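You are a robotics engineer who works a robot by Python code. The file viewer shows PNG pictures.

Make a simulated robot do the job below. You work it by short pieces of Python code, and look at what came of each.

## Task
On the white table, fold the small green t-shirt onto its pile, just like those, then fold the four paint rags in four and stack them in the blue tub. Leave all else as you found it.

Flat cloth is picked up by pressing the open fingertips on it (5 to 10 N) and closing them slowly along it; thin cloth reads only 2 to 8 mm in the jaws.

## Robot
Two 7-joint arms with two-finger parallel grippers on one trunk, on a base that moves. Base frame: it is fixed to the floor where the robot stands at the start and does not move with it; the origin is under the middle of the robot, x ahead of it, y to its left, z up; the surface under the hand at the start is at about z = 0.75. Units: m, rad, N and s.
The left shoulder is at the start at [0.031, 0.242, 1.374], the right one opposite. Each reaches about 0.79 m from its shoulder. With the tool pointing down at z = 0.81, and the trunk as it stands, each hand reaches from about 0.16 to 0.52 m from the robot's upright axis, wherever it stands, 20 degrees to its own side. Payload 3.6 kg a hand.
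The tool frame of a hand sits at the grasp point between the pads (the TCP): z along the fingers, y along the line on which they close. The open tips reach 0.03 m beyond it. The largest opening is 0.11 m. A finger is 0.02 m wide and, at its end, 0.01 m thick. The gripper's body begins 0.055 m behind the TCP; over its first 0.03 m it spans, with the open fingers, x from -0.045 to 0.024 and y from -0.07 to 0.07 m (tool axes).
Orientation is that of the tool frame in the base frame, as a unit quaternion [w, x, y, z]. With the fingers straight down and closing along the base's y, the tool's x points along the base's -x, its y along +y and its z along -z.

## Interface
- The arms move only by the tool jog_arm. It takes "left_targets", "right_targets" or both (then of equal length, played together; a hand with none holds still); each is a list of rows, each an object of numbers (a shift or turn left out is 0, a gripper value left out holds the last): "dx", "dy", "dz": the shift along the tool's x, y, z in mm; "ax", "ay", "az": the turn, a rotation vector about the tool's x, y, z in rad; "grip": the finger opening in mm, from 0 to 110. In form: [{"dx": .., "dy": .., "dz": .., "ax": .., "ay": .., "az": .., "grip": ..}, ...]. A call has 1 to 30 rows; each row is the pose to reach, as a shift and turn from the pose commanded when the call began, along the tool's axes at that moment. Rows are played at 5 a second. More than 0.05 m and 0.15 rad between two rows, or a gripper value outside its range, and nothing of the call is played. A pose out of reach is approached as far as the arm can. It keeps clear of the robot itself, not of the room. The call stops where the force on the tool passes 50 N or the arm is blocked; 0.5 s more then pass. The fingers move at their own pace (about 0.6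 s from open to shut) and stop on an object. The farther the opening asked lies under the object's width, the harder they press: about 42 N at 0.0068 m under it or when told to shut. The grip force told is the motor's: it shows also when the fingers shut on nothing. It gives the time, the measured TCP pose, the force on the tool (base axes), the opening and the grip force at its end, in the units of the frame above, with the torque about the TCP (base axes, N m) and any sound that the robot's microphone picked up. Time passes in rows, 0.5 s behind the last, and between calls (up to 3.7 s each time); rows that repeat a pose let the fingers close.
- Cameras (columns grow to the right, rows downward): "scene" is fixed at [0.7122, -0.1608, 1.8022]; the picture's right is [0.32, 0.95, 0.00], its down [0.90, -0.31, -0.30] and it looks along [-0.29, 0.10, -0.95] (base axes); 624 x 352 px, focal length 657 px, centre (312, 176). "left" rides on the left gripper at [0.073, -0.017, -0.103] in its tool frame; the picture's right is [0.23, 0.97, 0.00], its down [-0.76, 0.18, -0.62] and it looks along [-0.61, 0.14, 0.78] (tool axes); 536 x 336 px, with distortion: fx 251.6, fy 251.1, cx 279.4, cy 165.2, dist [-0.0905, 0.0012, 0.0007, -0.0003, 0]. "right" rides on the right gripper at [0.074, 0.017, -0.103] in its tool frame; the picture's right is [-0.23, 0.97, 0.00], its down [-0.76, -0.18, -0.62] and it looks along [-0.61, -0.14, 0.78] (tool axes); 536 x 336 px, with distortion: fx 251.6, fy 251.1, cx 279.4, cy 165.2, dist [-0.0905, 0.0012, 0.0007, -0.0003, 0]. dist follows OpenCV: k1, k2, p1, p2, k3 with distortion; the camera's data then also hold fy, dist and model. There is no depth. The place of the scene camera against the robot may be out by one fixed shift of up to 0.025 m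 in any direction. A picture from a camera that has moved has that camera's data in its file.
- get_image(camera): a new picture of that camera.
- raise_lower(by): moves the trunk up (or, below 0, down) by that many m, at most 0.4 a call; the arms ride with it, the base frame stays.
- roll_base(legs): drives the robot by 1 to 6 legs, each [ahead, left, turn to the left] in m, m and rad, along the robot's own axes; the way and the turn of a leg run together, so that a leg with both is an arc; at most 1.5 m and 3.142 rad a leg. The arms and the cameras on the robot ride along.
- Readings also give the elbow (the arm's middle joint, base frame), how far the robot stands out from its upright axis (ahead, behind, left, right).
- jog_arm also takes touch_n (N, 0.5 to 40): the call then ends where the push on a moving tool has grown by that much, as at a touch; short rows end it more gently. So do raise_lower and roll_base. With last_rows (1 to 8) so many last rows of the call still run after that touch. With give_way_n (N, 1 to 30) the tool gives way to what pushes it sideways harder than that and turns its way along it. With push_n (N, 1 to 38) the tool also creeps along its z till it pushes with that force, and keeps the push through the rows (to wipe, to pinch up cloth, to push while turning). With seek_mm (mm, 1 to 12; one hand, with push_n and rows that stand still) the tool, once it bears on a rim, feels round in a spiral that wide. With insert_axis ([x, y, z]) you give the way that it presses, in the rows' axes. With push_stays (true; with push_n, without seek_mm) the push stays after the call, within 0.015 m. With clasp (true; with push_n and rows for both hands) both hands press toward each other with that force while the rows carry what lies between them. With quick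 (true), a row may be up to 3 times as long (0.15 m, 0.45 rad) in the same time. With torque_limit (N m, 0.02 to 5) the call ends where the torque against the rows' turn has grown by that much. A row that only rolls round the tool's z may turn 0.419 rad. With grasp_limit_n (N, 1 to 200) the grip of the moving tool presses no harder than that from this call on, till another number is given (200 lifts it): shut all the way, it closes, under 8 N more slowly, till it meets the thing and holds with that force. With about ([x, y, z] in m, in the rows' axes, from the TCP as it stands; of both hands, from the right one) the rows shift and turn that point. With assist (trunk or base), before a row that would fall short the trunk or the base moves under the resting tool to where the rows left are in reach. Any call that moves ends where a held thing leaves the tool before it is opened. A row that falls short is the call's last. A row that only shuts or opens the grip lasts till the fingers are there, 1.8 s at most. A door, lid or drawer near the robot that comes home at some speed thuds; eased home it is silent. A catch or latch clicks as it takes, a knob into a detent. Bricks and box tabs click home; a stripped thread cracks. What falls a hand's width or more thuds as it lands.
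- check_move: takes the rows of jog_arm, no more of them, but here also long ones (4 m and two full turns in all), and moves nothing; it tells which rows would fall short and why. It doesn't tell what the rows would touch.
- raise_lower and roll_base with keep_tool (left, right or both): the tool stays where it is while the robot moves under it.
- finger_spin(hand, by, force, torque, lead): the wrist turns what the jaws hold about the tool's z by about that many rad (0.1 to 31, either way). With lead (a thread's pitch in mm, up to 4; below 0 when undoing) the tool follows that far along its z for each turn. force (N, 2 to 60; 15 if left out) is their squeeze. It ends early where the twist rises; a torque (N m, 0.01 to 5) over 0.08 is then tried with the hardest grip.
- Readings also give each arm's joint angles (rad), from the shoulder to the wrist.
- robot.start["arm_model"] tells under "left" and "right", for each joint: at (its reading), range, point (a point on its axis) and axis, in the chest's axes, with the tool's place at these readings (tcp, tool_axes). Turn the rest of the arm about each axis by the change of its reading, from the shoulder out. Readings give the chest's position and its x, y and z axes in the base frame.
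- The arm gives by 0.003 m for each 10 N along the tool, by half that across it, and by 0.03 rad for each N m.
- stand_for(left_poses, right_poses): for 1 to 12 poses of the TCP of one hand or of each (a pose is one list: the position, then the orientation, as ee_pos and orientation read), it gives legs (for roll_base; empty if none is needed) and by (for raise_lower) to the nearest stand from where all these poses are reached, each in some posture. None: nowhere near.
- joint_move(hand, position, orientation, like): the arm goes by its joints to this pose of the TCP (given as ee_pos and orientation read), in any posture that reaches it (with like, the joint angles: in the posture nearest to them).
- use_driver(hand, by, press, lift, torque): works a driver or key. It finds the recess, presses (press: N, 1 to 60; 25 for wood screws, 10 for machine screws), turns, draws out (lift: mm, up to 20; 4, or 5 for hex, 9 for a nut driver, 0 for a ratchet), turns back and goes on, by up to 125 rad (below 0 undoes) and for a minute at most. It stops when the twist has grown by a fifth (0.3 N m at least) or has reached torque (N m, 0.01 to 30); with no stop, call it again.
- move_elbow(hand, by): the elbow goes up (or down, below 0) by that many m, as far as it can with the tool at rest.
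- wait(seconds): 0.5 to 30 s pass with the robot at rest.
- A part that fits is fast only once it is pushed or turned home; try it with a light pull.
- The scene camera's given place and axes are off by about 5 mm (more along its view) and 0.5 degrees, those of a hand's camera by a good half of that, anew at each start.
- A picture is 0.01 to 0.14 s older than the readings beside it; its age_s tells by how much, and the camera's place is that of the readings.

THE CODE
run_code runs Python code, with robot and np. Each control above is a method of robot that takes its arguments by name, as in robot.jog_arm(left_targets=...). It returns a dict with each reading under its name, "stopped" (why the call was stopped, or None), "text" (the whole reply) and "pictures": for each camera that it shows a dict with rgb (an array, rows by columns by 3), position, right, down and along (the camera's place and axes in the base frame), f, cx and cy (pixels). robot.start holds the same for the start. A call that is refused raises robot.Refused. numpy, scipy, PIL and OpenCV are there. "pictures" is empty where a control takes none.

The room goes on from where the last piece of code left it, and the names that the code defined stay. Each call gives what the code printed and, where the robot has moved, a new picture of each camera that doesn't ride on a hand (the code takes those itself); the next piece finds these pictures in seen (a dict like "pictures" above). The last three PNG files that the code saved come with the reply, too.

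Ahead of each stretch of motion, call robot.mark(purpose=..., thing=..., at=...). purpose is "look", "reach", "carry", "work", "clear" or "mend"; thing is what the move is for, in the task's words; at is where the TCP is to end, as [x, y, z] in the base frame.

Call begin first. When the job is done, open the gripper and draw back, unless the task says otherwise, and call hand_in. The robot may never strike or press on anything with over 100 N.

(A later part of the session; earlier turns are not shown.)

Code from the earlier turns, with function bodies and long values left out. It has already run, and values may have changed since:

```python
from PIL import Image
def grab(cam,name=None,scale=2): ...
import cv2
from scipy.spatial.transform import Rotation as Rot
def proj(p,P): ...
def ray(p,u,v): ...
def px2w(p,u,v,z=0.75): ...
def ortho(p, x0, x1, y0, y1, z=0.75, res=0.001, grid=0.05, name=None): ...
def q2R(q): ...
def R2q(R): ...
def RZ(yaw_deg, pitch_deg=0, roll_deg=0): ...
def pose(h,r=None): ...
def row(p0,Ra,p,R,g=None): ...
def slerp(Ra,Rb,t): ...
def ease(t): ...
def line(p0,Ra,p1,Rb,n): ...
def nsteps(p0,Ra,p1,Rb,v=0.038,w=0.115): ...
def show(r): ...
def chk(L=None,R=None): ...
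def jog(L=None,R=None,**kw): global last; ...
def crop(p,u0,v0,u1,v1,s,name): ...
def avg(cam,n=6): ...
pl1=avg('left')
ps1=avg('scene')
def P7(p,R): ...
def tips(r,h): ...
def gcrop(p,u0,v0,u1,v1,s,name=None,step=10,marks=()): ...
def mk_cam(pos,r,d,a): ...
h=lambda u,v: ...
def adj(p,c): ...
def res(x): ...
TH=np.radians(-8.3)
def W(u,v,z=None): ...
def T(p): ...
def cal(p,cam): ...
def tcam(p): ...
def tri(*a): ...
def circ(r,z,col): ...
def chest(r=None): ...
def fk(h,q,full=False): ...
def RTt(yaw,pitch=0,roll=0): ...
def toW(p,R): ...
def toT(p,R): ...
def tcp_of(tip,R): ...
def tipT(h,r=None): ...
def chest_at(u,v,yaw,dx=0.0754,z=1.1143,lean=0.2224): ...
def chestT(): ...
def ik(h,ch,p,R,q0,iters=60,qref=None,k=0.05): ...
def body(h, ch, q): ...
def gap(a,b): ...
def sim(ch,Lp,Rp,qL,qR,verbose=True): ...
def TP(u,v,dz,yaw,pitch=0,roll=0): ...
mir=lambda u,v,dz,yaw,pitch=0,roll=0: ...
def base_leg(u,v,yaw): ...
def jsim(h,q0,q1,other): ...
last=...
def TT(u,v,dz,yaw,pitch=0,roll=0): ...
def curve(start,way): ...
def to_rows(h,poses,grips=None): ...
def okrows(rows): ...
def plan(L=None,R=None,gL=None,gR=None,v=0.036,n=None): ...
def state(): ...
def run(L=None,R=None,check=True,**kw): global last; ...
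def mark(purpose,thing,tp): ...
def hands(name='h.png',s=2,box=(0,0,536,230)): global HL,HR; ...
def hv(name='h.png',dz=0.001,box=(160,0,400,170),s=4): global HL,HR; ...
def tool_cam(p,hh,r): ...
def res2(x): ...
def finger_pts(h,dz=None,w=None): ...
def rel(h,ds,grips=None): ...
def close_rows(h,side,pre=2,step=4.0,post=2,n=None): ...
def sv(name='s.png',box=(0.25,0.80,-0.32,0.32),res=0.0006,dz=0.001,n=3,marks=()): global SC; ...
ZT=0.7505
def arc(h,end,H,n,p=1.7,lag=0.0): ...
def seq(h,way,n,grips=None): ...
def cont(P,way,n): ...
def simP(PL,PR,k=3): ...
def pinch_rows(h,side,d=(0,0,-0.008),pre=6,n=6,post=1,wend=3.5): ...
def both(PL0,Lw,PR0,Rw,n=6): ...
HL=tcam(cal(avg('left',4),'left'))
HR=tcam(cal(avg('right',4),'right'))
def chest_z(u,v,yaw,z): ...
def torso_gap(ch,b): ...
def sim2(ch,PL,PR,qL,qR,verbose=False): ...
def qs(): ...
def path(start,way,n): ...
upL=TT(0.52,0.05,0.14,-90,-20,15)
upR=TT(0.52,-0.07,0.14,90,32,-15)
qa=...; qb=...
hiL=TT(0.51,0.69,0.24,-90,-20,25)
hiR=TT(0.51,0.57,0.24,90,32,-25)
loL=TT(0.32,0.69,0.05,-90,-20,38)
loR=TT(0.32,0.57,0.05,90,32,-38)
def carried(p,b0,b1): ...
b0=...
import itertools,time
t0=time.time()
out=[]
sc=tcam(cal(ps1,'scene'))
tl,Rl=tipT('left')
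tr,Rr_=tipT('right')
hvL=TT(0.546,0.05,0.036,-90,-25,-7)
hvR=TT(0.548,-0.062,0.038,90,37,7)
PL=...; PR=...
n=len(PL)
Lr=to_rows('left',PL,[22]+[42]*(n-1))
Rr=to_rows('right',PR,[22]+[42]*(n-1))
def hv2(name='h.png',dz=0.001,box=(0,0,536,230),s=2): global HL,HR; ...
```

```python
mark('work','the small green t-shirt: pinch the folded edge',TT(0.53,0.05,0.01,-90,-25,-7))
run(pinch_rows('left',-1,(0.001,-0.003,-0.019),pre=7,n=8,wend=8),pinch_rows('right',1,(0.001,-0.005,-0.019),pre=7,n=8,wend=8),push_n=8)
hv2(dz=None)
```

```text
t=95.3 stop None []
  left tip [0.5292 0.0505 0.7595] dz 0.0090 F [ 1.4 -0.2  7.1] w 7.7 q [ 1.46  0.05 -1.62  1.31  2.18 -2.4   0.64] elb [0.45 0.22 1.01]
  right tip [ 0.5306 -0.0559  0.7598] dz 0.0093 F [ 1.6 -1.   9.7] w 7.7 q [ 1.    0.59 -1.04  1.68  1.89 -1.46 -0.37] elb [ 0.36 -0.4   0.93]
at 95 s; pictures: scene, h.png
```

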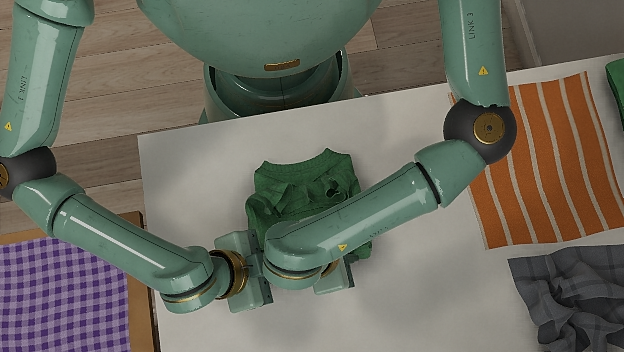

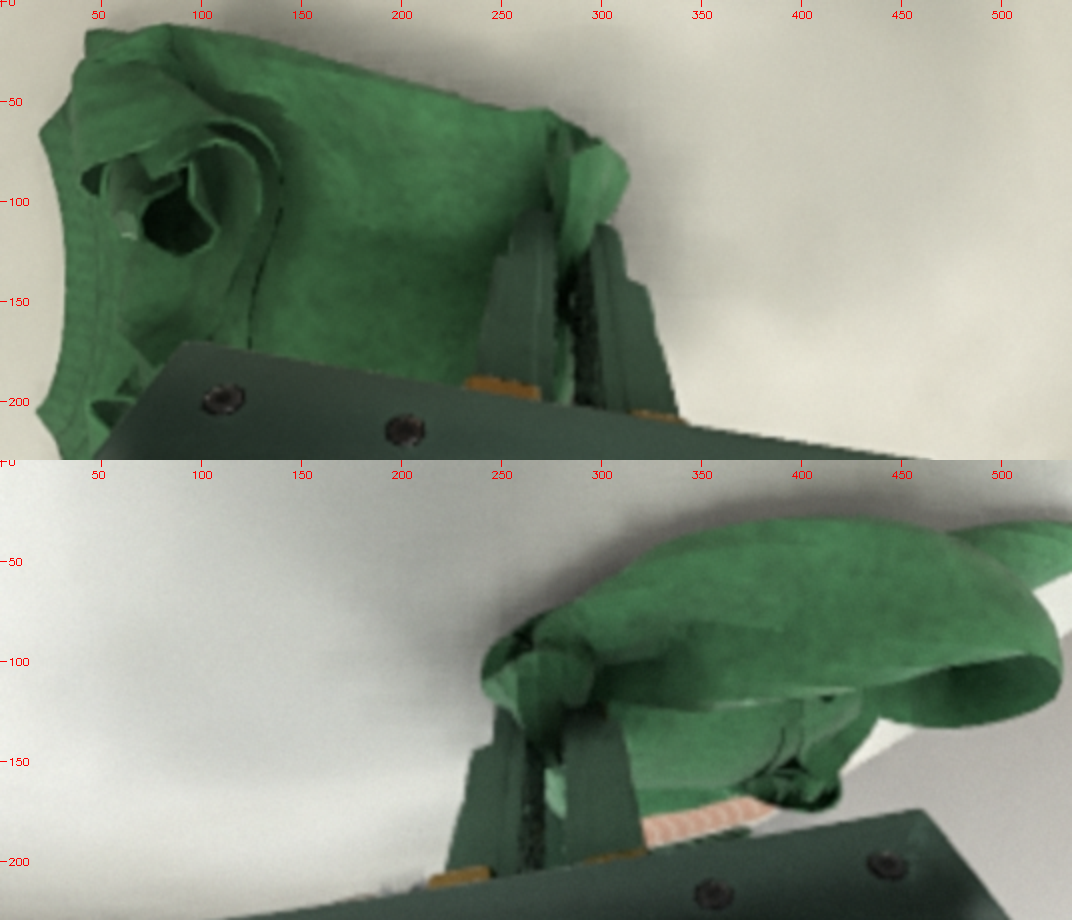

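```python
Lw=[TT(0.522,0.051,0.08,-90,-25,0),TT(0.505,0.052,0.245,-90,-25,18)];Rw=[TT(0.523,-0.056,0.08,90,37,0),TT(0.506,-0.057,0.245,90,37,-18)]
print(sim2(chestT(),path(tipT('left'),Lw,5),path(tipT('right'),Rw,5),*qs())[0])
Lr,Rr=plan(Lw,Rw,v=0.02)
mark('carry','the small green t-shirt',Lw[-1])
run(Lr,Rr)
hv2(dz=None)
```

```text
{'e': 0.0, 'gap': 0.026, 'vmax': 0.308, 'tg': 0.128, 'zmin': 0.885, 'lim': 0.198, 'umax': 0.605}
t=98.2 stop None []
  left tip [0.5049 0.0524 0.9929] dz 0.2424 F [ 0.6 -0.9  0.5] w 7.4 q [ 2.18  0.14 -1.7   1.89  2.52 -2.35  0.92] elb [0.44 0.25 1.22]
  right tip [ 0.5053 -0.055   0.9909] dz 0.2404 F [-0.1  0.4 -0.3] w 7.0 q [ 1.44  0.74 -0.99  2.32  1.81 -1.62  0.5 ] elb [ 0.39 -0.44  1.04]
at 98 s; pictures: scene, h.png
```

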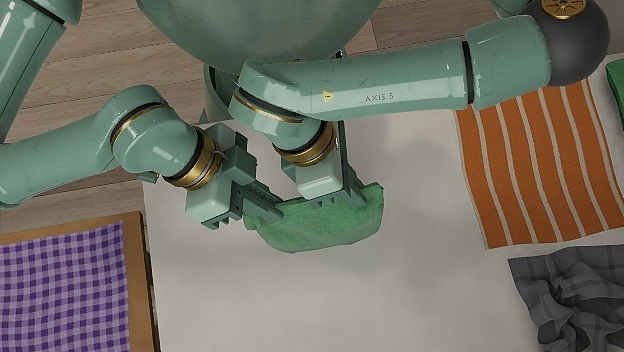

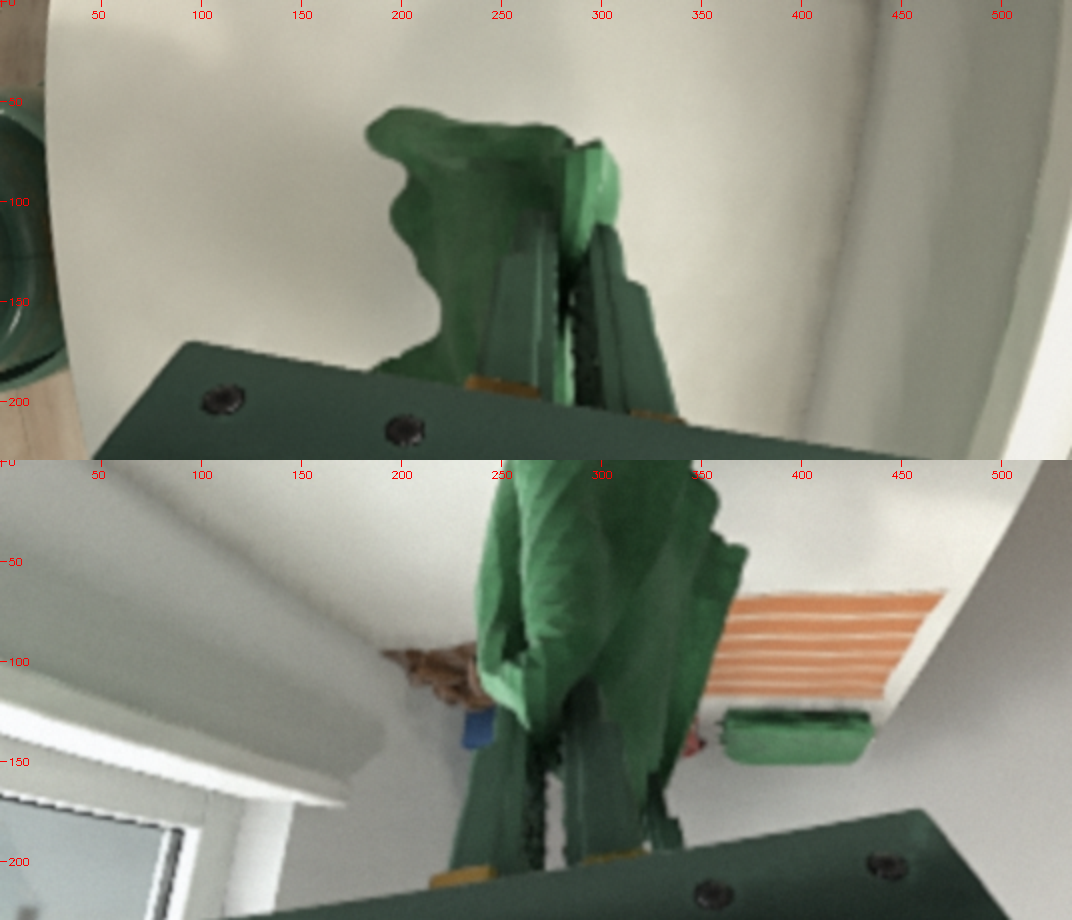

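```python
def base_now():
    x,y,hd=last['robot x, y, heading'];b=T(np.array([x,y,0]));return (b[0],b[1],np.degrees(hd-TH),last['chest position'][2])
b0=base_now();print(b0)
hiL=TT(0.51,0.687,0.24,-90,-25,22);hiR=TT(0.51,0.58,0.24,90,37,-22);loL=TT(0.32,0.687,0.05,-90,-25,36);loR=TT(0.32,0.58,0.05,90,37,-36)
for st in [(0.03,0.16,47,1.114),(0.03,0.16,40,1.114),(0.02,0.19,45,1.114),(0.05,0.17,52,1.114),(0.0,0.15,42,1.114)]:
    PL=path(carried(tipT('left'),b0,st),[hiL],5)+path(hiL,[loL],5);PR=path(carried(tipT('right'),b0,st),[hiR],5)+path(hiR,[loR],5)
    print(st,sim2(chest_z(*st),PL,PR,*qs(),verbose=st[2]==47)[0])
HRhang=HR
gcrop(HR,330,90,470,170,8,'a.png');gcrop(HR,0,60,260,230,4,'b.png')
for uv in[(361,127),(436,127),(362,148),(432,150),(366,151),(428,152)]:
    d=ray(HR,*uv);v=0.541 if uv[1]<140 else 0.715;print(uv,(HR['position']+d*(v-HR['position'][1])/d[1]).round(3))
```

```text
(np.float64(0.06088123888172343), np.float64(-0.0044581108360523935), np.float64(0.33588664768155696), 1.1151)
0 [ 2.04  0.15 -1.6   1.77  2.35 -2.44  0.68] [ 1.47  0.71 -1.03  2.25  1.71 -1.66  0.64] {'e': 0.0, 'gap': 0.022, 'vmax': 0.688, 'tg': 0.141, 'zmin': 0.984, 'lim': 0.261, 'umax': 0.633} elbL [0.11 0.63 1.18]
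1 [ 1.88  0.15 -1.45  1.65  2.12 -2.47  0.36] [ 1.5   0.65 -1.07  2.17  1.61 -1.71  0.79] {'e': 0.0, 'gap': 0.02, 'vmax': 0.695, 'tg': 0.14, 'zmin': 0.988, 'lim': 0.346, 'umax': 0.63} elbL [0.12 0.63 1.14]
2 [ 1.7   0.11 -1.23  1.49  1.81 -2.45 -0.04] [ 1.54  0.59 -1.12  2.06  1.53 -1.76  0.93] {'e': 0.0, 'gap': 0.02, 'vmax': 0.687, 'tg': 0.133, 'zmin': 0.994, 'lim': 0.41, 'umax': 0.625} elbL [0.13 0.63 1.09]
3 [ 1.61  0.03 -1.05  1.29  1.48 -2.24 -0.56] [ 1.57  0.51 -1.16  1.93  1.46 -1.82  1.06] {'e': 0.0, 'gap': 0.022, 'vmax': 0.684, 'tg': 0.123, 'zmin': 0.999, 'lim': 0.436, 'umax': 0.617} elbL [0.14 0.61 1.07]
4 [ 1.65 -0.03 -1.01  1.    1.29 -1.9  -1.04] [ 1.6   0.42 -1.2   1.77  1.39 -1.87  1.17] {'e': 0.0, 'gap': 0.027, 'vmax': 0.725, 'tg': 0.115, 'zmin': 1.005, 'lim': 0.371, 'umax': 0.606} elbL [0.15 0.6  1.08]
5 [ 1.5   0.15 -1.02  1.33  1.28 -1.92 -0.95] [ 1.56  0.36 -1.29  1.84  1.3  -1.94  1.36] {'e': 0.0, 'gap': 0.027, 'vmax': 0.726, 'tg': 0.137, 'zmin': 0.974, 'lim': 0.548, 'umax': 0.594} elbL [0.11 0.63 1.03]
6 [ 1.37  0.3  -1.03  1.57  1.23 -1.86 -0.92] [ 1.51  0.27 -1.39  1.86  1.22 -2.02  1.53] {'e': 0.0, 'gap': 0.027, 'vmax': 0.727, 'tg': 0.151, 'zmin': 0.937, 'lim': 0.649, 'umax': 0.575} elbL [0.06 0.65 1.  ]
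7 [ 1.24  0.44 -1.03  1.76  1.13 -1.75 -0.93] [ 1.44  0.17 -1.49  1.84  1.16 -2.12  1.69] {'e': 0.0, 'gap': 0.027, 'vmax': 0.729, 'tg': 0.137, 'zmin': 0.908, 'lim': 0.573, 'umax': 0.55} elbL [0.01 0.66 0.97]
8 [ 1.1   0.58 -1.03  1.89  1.01 -1.6  -0.97] [ 1.37  0.06 -1.58  1.77  1.1  -2.2   1.82] {'e': 0.0, 'gap': 0.028, 'vmax': 0.73, 'tg': 0.12, 'zmin': 0.886, 'lim': 0.458, 'umax': 0.518} elbL [-0.04  0.66  0.95]
9 [ 0.96  0.71 -1.03  1.98  0.86 -1.4  -1.02] [ 1.29 -0.07 -1.66  1.66  1.04 -2.26  1.93] {'e': 0.0, 'gap': 0.028, 'vmax': 0.732, 'tg': 0.1, 'zmin': 0.873, 'lim': 0.335, 'umax': 0.479} elbL [-0.09  0.65  0.93]
(0.03, 0.16, 47, 1.114) {'e': 0.0, 'gap': 0.02, 'vmax': 0.732, 'tg': 0.1, 'zmin': 0.873, 'lim': 0.261, 'umax': 0.633}
(0.03, 0.16, 40, 1.114) {'e': 0.0, 'gap': 0.022, 'vmax': 0.735, 'tg': 0.079, 'zmin': 0.884, 'lim': 0.204, 'umax': 0.622}
(0.02, 0.19, 45, 1.114) {'e': 0.0, 'gap': 0.021, 'vmax': 0.748, 'tg': 0.104, 'zmin': 0.871, 'lim': 0.253, 'umax': 0.621}
(0.05, 0.17, 52, 1.114) {'e': 0.0, 'gap': 0.019, 'vmax': 0.743, 'tg': 0.108, 'zmin': 0.893, 'lim': 0.226, 'umax': 0.657}
(0.0, 0.15, 42, 1.114) {'e': 0.0, 'gap': 0.021, 'vmax': 0.732, 'tg': 0.093, 'zmin': 0.883, 'lim': 0.286, 'umax': 0.596}
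(361, 127) [0.5   0.541 0.759]
(436, 127) [0.299 0.541 0.764]
(362, 148) [0.507 0.715 0.771]
(432, 150) [0.279 0.715 0.778]
(366, 151) [0.493 0.715 0.782]
(428, 152) [0.291 0.715 0.785]
at 98 s; pictures: a.png, b.png
```

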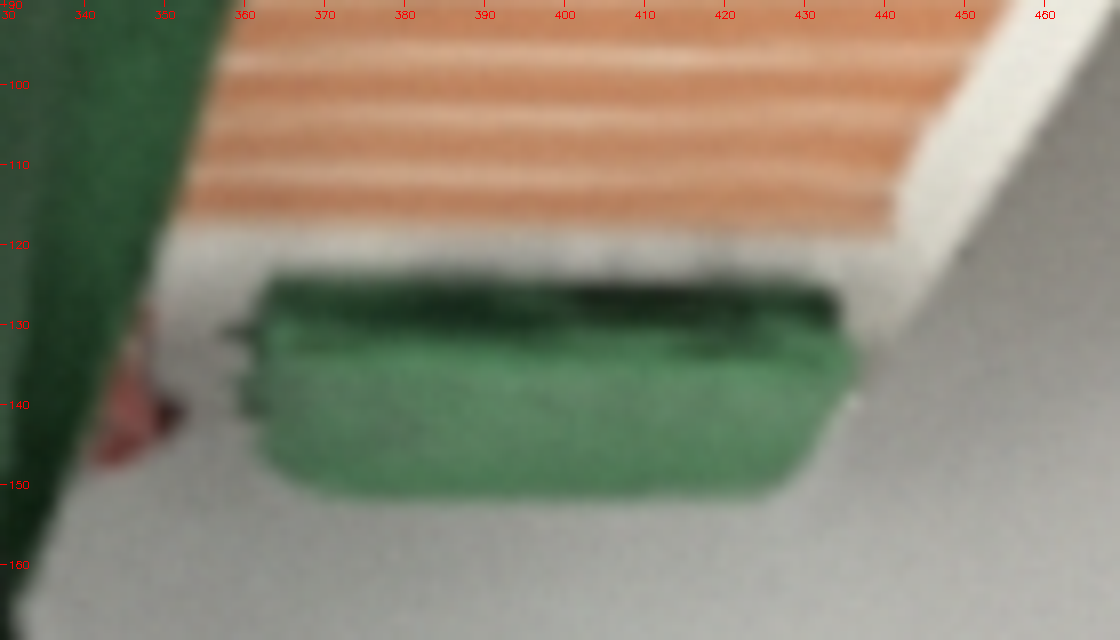

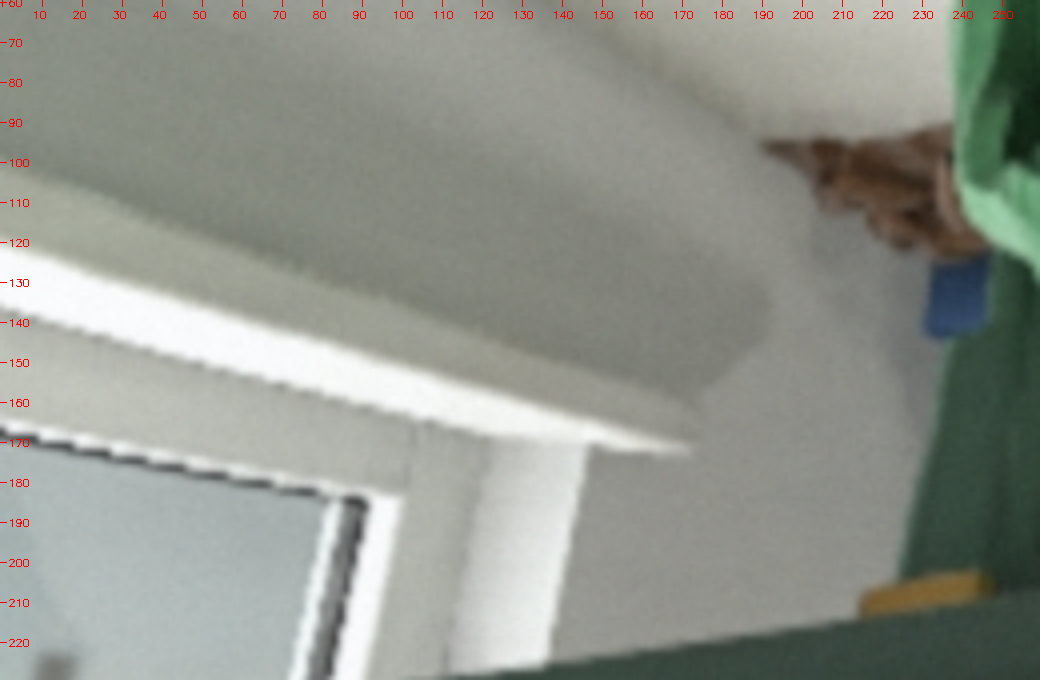

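```python
def go(u,v,yaw,**kw):
    global last
    leg=base_leg(u,v,yaw);last=robot.roll_base(legs=[leg],**kw);print('leg',np.round(leg,3),'stop',last['stopped'],'base',np.round(base_now(),3));state()
mark('carry','the small green t-shirt to its pile',TT(0.33,0.52,0.24,-43,-25,18))
go(0.03,0.16,47)
hv2(dz=None)
```

```text
leg [0.039 0.168 0.814] stop None base [2.700e-02 1.530e-01 4.686e+01 1.115e+00]
  left tip [0.2908 0.5224 0.993 ] dz 0.2425 F [ 0.9 -0.6  0. ] w 7.0 q [ 2.17  0.13 -1.7   1.89  2.52 -2.35  0.92] elb [0.11 0.62 1.22]
  right tip [0.3692 0.4488 0.9914] dz 0.2409 F [-0.5  0.2 -0.2] w 7.0 q [ 1.44  0.74 -0.99  2.32  1.81 -1.62  0.51] elb [0.57 0.1  1.04]
at 101 s; pictures: scene, h.png
```

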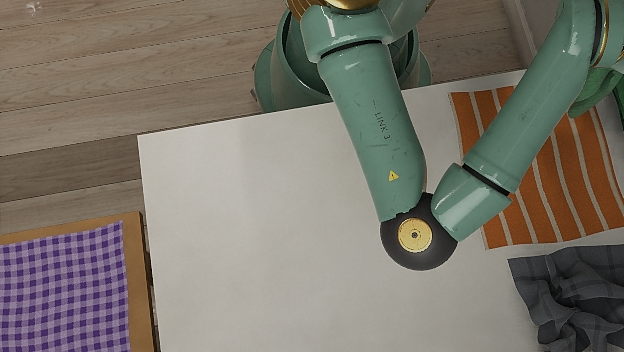

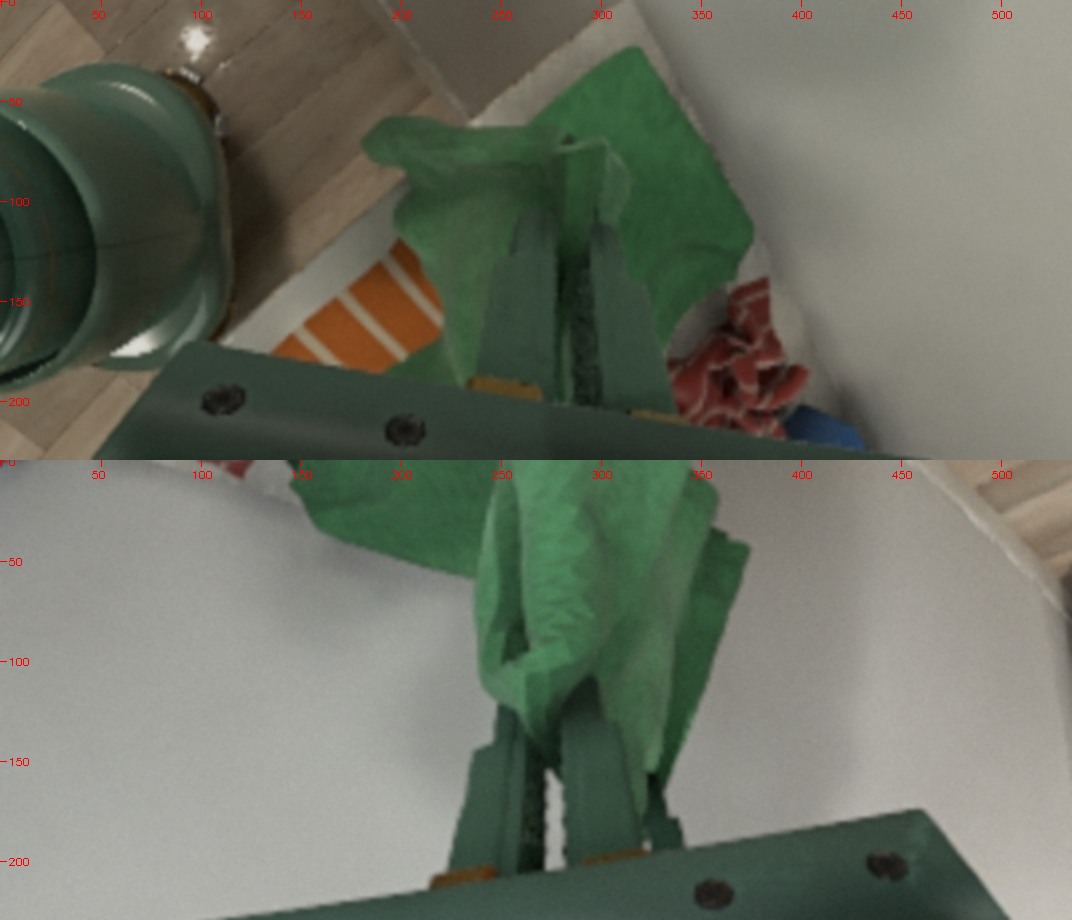

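```python
for uv in[(318,22.5),(376.5,115),(367,140),(345,60)]: print(uv,px2w(HL,*uv,0.78).round(3))
print('table corner',px2w(HL,316,0,ZT).round(3),px2w(HL,240,57,ZT).round(3),px2w(HL,115,167,ZT).round(3))
print('red',px2w(HL,383,139,ZT+0.005).round(3),px2w(HL,366,141,ZT+0.005).round(3))
ortho(HL,0.2,0.8,0.4,0.85,z=0.78,res=0.0006,grid=0.05,name='a.png');
print(tri((HL,318,22.5),(tcam(cal(pl1,'left')),425,79)))
```

```text
(318, 22.5) [0.288 0.71  0.78 ]
(376.5, 115) [0.474 0.72  0.78 ]
(367, 140) [0.498 0.679 0.78 ]
(345, 60) [0.359 0.717 0.78 ]
table corner [0.264 0.745 0.75 ] [0.258 0.592 0.75 ] [0.257 0.357 0.75 ]
red [0.541 0.723 0.756] [0.516 0.689 0.756]
(array([0.28936991, 0.70947941, 0.78078867]), [0.0011319547434340024, 0.001131954743433901])
at 101 s; pictures: a.png
```

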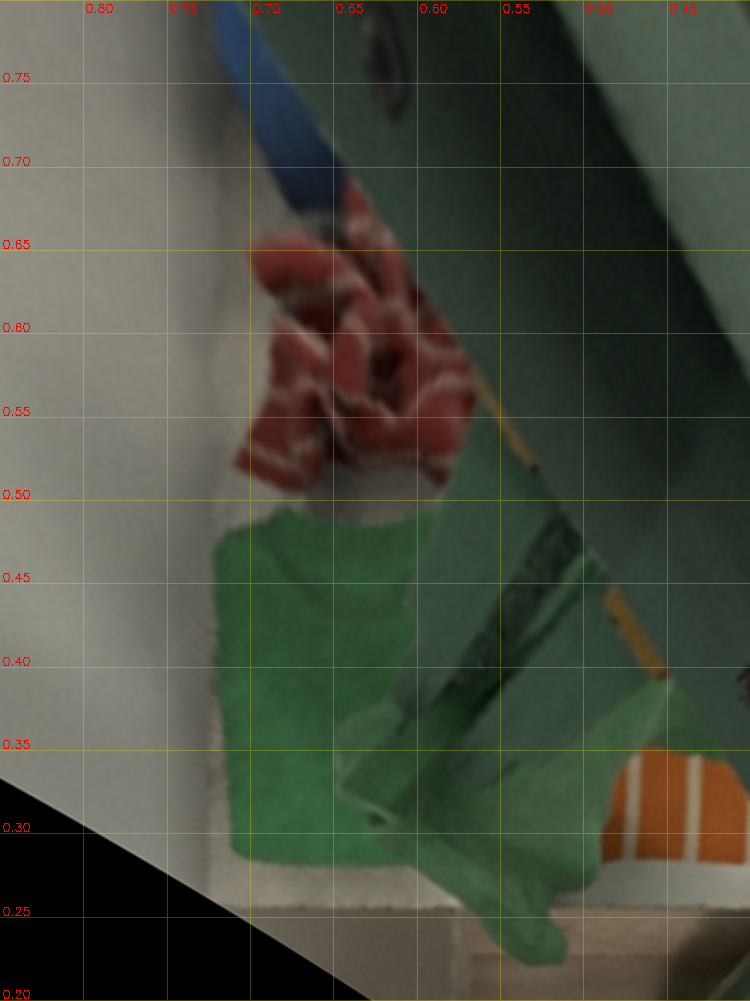

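```python
hiL=TT(0.54,0.684,0.243,-90,-25,25);hiR=TT(0.54,0.577,0.241,90,37,-25)
tl,Rl=tipT('left');tr,Rr_=tipT('right')
def rigid(end_c,dyaw,n,endL,endR):
    c0=(tl+tr)/2;PL=[];PR=[]
    for i in range(n):
        s=ease((i+1)/n);c=c0+(end_c-c0)*s;Rz=Rot.from_euler('z',dyaw*s,degrees=True)
        PL.append((c+Rz.apply(tl-c0),slerp(Rl,endL[1],s)));PR.append((c+Rz.apply(tr-c0),slerp(Rr_,endR[1],s)))
    return PL,PR
PL,PR=rigid((hiL[0]+hiR[0])/2,-46.8,14,hiL,hiR);print(PL[-1][0],PR[-1][0])
print(sim2(chestT(),PL,PR,*qs())[0])
mark('carry','the small green t-shirt to its pile',hiL)
run(to_rows('left',PL),to_rows('right',PR))
hv2(dz=None)
```

```text
[0.54001501 0.68427751 0.99329722] [0.53998499 0.57672249 0.99170278]
{'e': 0.0, 'gap': 0.026, 'vmax': 0.724, 'tg': 0.11, 'zmin': 0.982, 'lim': 0.208, 'umax': 0.632}
t=104.4 stop None []
  left tip [0.5397 0.6849 0.9925] dz 0.2420 F [-0.5 -0.5 -0.3] w 7.0 q [ 1.71 -0.1  -1.08  0.83  1.27 -1.71 -1.15] elb [0.17 0.58 1.1 ]
  right tip [0.5394 0.5776 0.9913] dz 0.2408 F [-0.1  0.4 -0.4] w 7.0 q [ 1.59  0.44 -1.18  1.73  1.34 -1.85  1.11] elb [0.55 0.2  1.06]
at 105 s; pictures: scene, h.png
```

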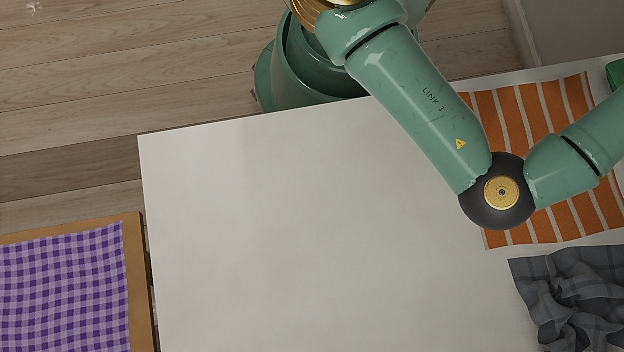

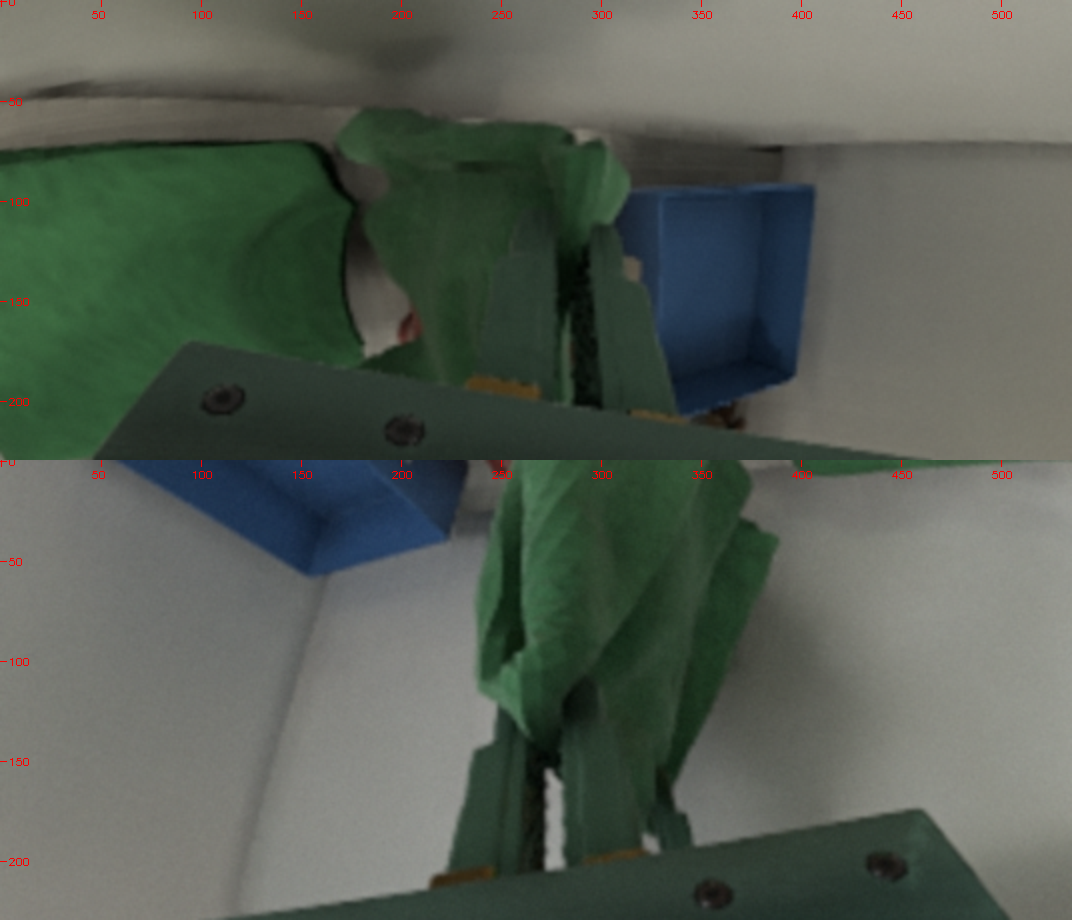

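```python
HLt,HRt=HL,HR
for uv in[(168,72),(182,55),(182,107),(185,182)]: print(uv,px2w(HL,*uv,0.805).round(3))
print('far-left rim',tri((HL,406,92.5),(HR,154,57.5)));print('near-left rim',tri((HL,329,95),(HR,224,39)))
print('far-left floor',tri((HL,381,96),(HR,161,32)))
for z in(0.80,0.81,0.82): print(z,[px2w(HL,u,v,z)[:2].round(3).tolist() for u,v in[(406,92.5),(329,95),(397,187.5),(338,206)]])
print([px2w(HL,u,v,0.753)[:2].round(3).tolist() for u,v in[(381,96),(376,179),(310,93)]])
print('room corner',px2w(HL,390,73,ZT).round(3))
gcrop(HL,280,60,440,220,6,'a.png');ortho(HL,0.25,0.6,0.5,0.8,z=0.78,res=0.0004,grid=0.05,name='b.png');
```

```text
(168, 72) [0.494 0.724 0.805]
(182, 55) [0.511 0.743 0.805]
(182, 107) [0.508 0.684 0.805]
(185, 182) [0.506 0.59  0.805]
far-left rim (array([0.92304361, 0.71634462, 0.80156617]), [0.002759269533722213, 0.0027592695337219325])
near-left rim (array([0.73115894, 0.70269891, 0.80374334]), [0.004072242492607406, 0.004072242492607345])
far-left floor (array([0.91151318, 0.70675495, 0.75144573]), [0.003510089939829607, 0.0035100899398298048])
0.8 [[0.921, 0.717], [0.729, 0.704], [0.941, 0.515], [0.773, 0.504]]
0.81 [[0.907, 0.717], [0.721, 0.704], [0.926, 0.521], [0.763, 0.51]]
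0.82 [[0.893, 0.716], [0.713, 0.704], [0.912, 0.527], [0.754, 0.516]]
[[0.905, 0.708], [0.925, 0.522], [0.725, 0.706]]
room corner [0.927 0.756 0.75 ]
at 105 s; pictures: a.png, b.png
```

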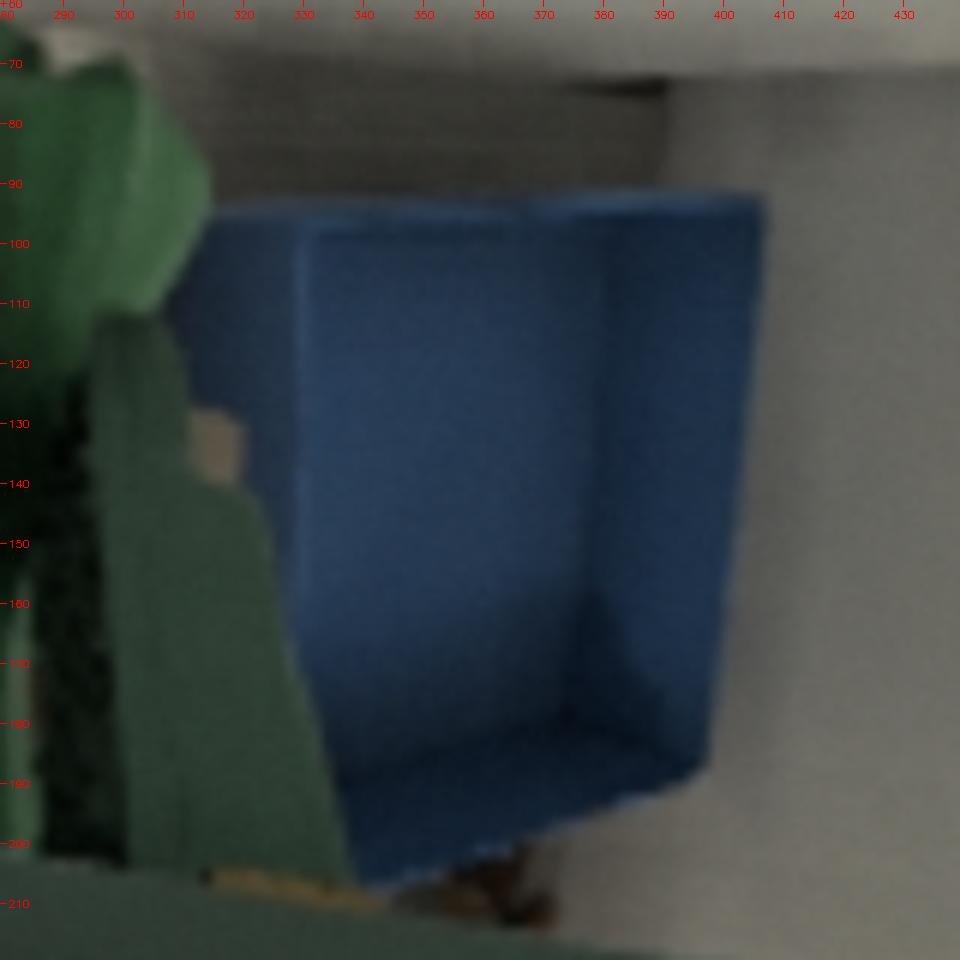

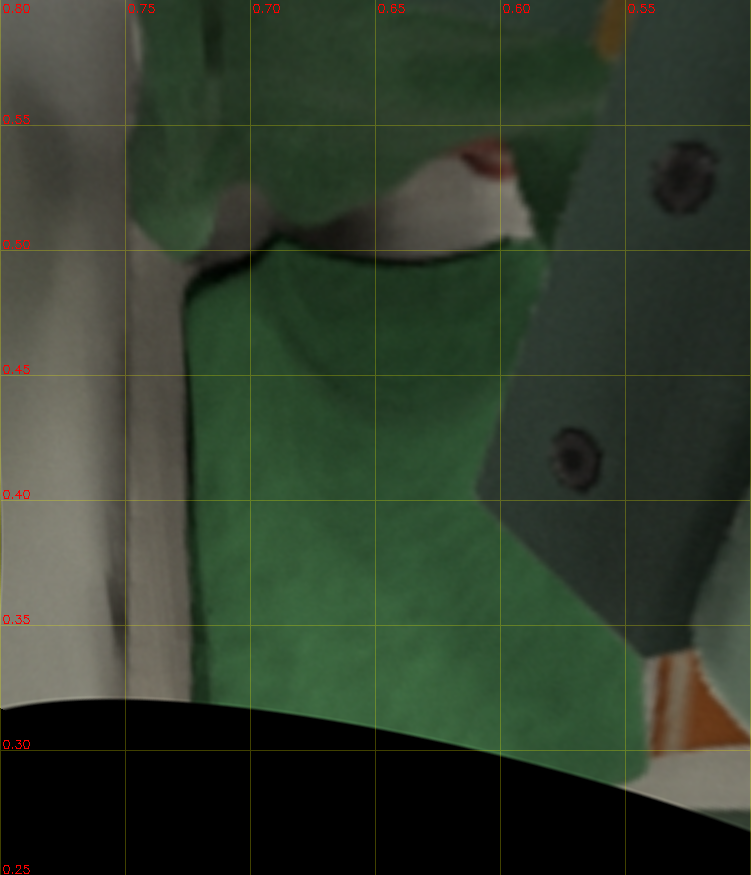

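```python
prof=[(0.533,0.213,26),(0.495,0.193,28),(0.445,0.166,30),(0.385,0.118,33),(0.338,0.073,36),(0.317,0.051,38)]
Lw=[TT(u,0.684,z,-90,-25,r) for u,z,r in prof];Rw=[TT(u,0.577,z+0.001,90,37,-r) for u,z,r in prof]
print(sim2(chestT(),path(tipT('left'),Lw,8),path(tipT('right'),Rw,8),*qs())[0])
Lr,Rr=plan(Lw,Rw,v=0.016);print(len(Lr))
mark('carry','the small green t-shirt onto its pile',Lw[-1])
run(Lr,Rr)
hv2(dz=None)
```

```text
{'e': 0.0, 'gap': 0.027, 'vmax': 0.73, 'tg': 0.097, 'zmin': 0.889, 'lim': 0.316, 'umax': 0.602}
19
t=108.9 stop None []
  left tip [0.3174 0.6849 0.8038] dz 0.0533 F [ 1.8 -0.7  3.1] w 7.4 q [ 1.02  0.77 -1.12  2.    0.83 -1.3  -0.99] elb [-0.1   0.66  0.95]
  right tip [0.3179 0.5776 0.803 ] dz 0.0525 F [1.4 1.6 2.3] w 7.0 q [ 1.22 -0.09 -1.62  1.64  0.99 -2.34  1.92] elb [0.41 0.29 0.94]
at 109 s; pictures: scene, h.png
```

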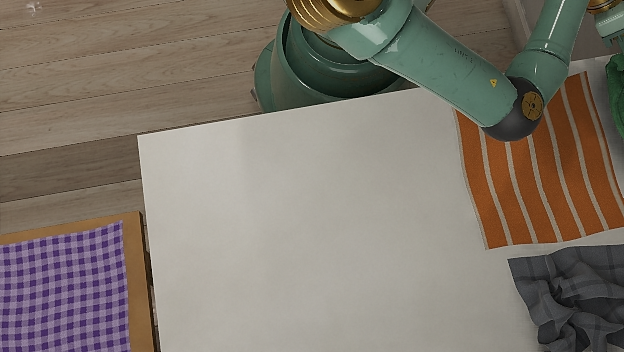

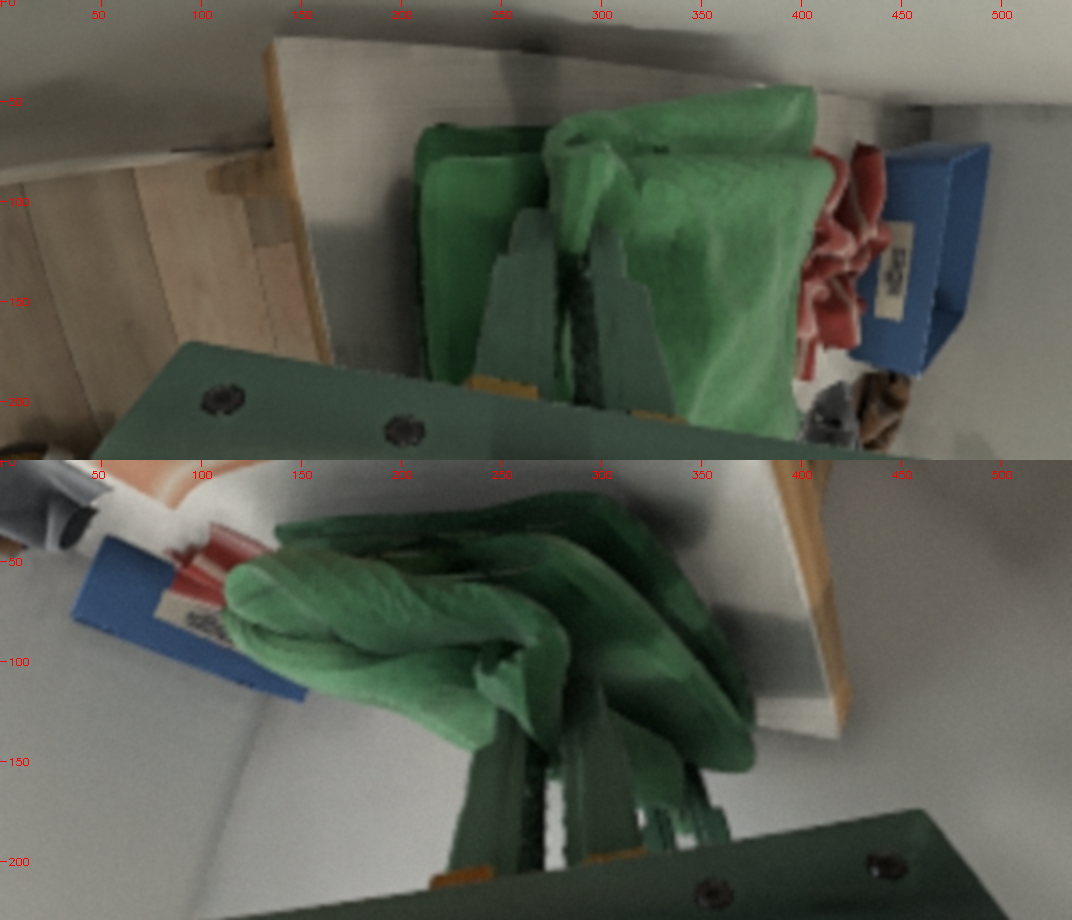

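```python
HL=tcam(cal(avg('left',5),'left'));HR=tcam(cal(avg('right',5),'right'))
print(HL['position'],HR['position'])
ortho(HL,0.24,0.62,0.5,0.8,z=0.80,res=0.0004,grid=0.05,name='a.png')
gcrop(HL,190,20,460,230,4,'b.png');gcrop(HR,80,0,400,190,4,'c.png')
print(px2w(HL,207,80,0.765).round(3),px2w(HL,211,90,0.778).round(3))
```

```text
[0.22324604 0.71104404 0.91861602] [0.22261076 0.46276465 0.83210586]
[0.293 0.713 0.765] [0.289 0.707 0.778]
at 113 s; pictures: a.png, b.png, c.png
```

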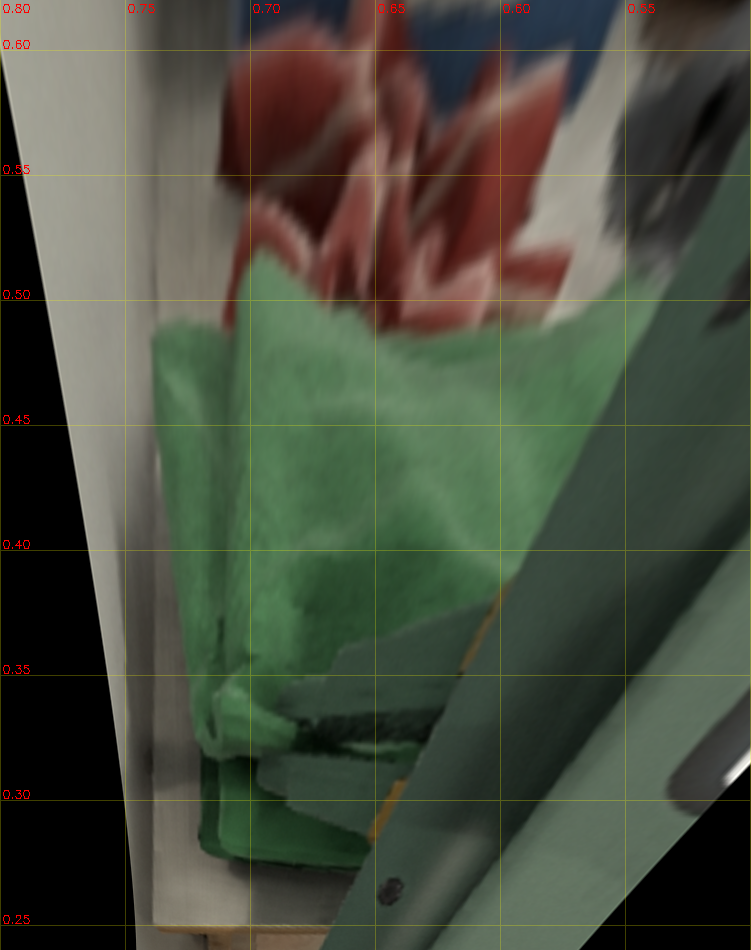

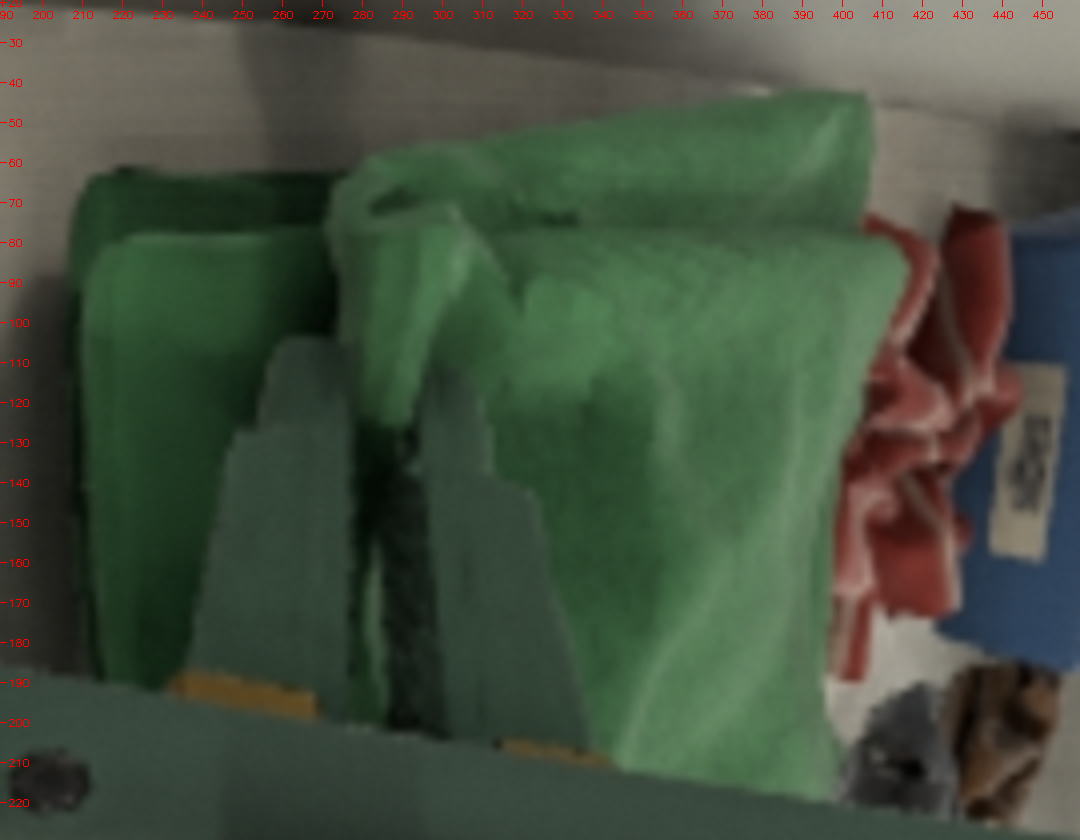

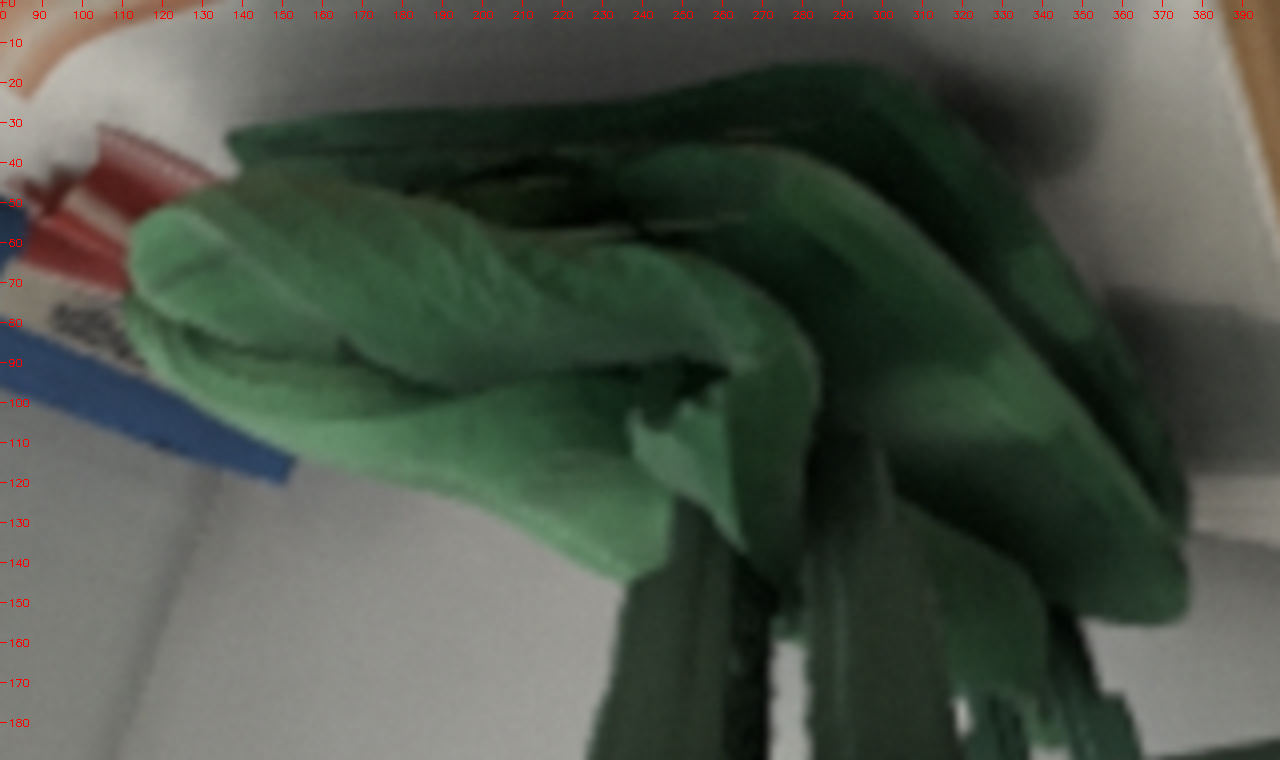

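```python
def onplane(c,uv,axis,val):
    d=ray(c,*uv);return (c['position']+d*(val-c['position'][axis])/d[axis]).round(3)
for uv in[(136,33),(112,62),(112,78),(150,42),(125,85),(160,112),(236,144),(195,97)]:
    print(uv,[onplane(HR,uv,1,v).tolist() for v in(0.52,0.54,0.56)])
for uv in[(406,44),(416,87),(400,140),(397,190),(400,215)]:
    print(uv,[onplane(HL,uv,2,z)[:2].tolist() for z in(0.78,0.80,0.82,0.83)])
print(tri((HL,416,87),(HR,236,144)))
```

```text
(136, 33) [[0.424, 0.52, 0.77], [0.495, 0.54, 0.748], [0.565, 0.56, 0.726]]
(112, 62) [[0.45, 0.52, 0.792], [0.529, 0.54, 0.778], [0.609, 0.56, 0.764]]
(112, 78) [[0.433, 0.52, 0.805], [0.507, 0.54, 0.796], [0.58, 0.56, 0.787]]
(150, 42) [[0.391, 0.52, 0.78], [0.45, 0.54, 0.762], [0.509, 0.56, 0.744]]
(125, 85) [[0.402, 0.52, 0.81], [0.464, 0.54, 0.802], [0.527, 0.56, 0.794]]
(160, 112) [[0.342, 0.52, 0.822], [0.384, 0.54, 0.818], [0.426, 0.56, 0.814]]
(236, 144) [[0.284, 0.52, 0.826], [0.306, 0.54, 0.824], [0.328, 0.56, 0.822]]
(195, 97) [[0.318, 0.52, 0.812], [0.352, 0.54, 0.805], [0.385, 0.56, 0.798]]
(406, 44) [[0.53, 0.743], [0.486, 0.739], [0.441, 0.734], [0.419, 0.732]]
(416, 87) [[0.567, 0.694], [0.518, 0.696], [0.468, 0.699], [0.443, 0.7]]
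(400, 140) [[0.533, 0.63], [0.488, 0.641], [0.444, 0.653], [0.421, 0.659]]
(397, 190) [[0.54, 0.557], [0.494, 0.58], [0.449, 0.602], [0.426, 0.613]]
(400, 215) [[0.561, 0.509], [0.512, 0.538], [0.463, 0.567], [0.439, 0.582]]
(array([0.48025559, 0.69895827, 0.81116616]), [0.003779102621843738, 0.0037791026218437353])
at 113 s; pictures: none, as the robot has not moved
```

```python
tl,Rl=tipT('left');tr,Rr_=tipT('right')
yl=Rl.apply([0,1,0]);yr=-Rr_.apply([0,1,0])
PL=[(tl+yl*0.009+[0,0,0.003],Rl),(tl+yl*0.009+[-0.012,0,0.007],Rl),(tl+yl*0.009+[-0.028,-0.002,0.016],Rl),(tl+yl*0.009+[-0.04,-0.008,0.035],Rl)]
PR=[(tr+yr*0.009+[0,0,0.003],Rr_),(tr+yr*0.009+[-0.012,0,0.007],Rr_),(tr+yr*0.009+[-0.028,-0.003,0.016],Rr_),(tr+yr*0.009+[-0.04,-0.012,0.035],Rr_)]
eL=TT(0.36,0.625,0.20,-90,-22,12);eR=TT(0.36,0.47,0.15,90,20,-8)
PL,PR=both(PL,[TT(0.30,0.655,0.14,-90,-24,28),eL],PR,[TT(0.30,0.53,0.125,90,32,-28),eR],7)
n=len(PL);print(n,sim2(chestT(),PL,PR,*qs())[0])
mark('clear','the small green t-shirt',eL)
run(to_rows('left',PL,[26]*n),to_rows('right',PR,[26]*n))
hv2(dz=None)
ortho(HL,0.24,0.62,0.45,0.8,z=0.80,res=0.0004,grid=0.05,name='a.png');
```

```text
11 {'e': 0.0, 'gap': 0.03, 'vmax': 0.745, 'tg': 0.063, 'zmin': 0.864, 'lim': 0.166, 'umax': 0.593}
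t=115.9 stop None []
  left tip [0.3606 0.6254 0.9485] dz 0.1980 F [ 0.4 -0.2  0.1] w 26.2 q [ 1.66  0.35 -1.29  1.76  1.89 -2.3  -0.32] elb [0.06 0.67 1.08]
  right tip [0.3605 0.4698 0.9004] dz 0.1499 F [ 0.1 -0.2 -0.2] w 26.2 q [ 1.34  0.35 -1.14  2.15  1.86 -2.39  1.7 ] elb [0.52 0.21 0.99]
at 116 s; pictures: scene, h.png, a.png
```

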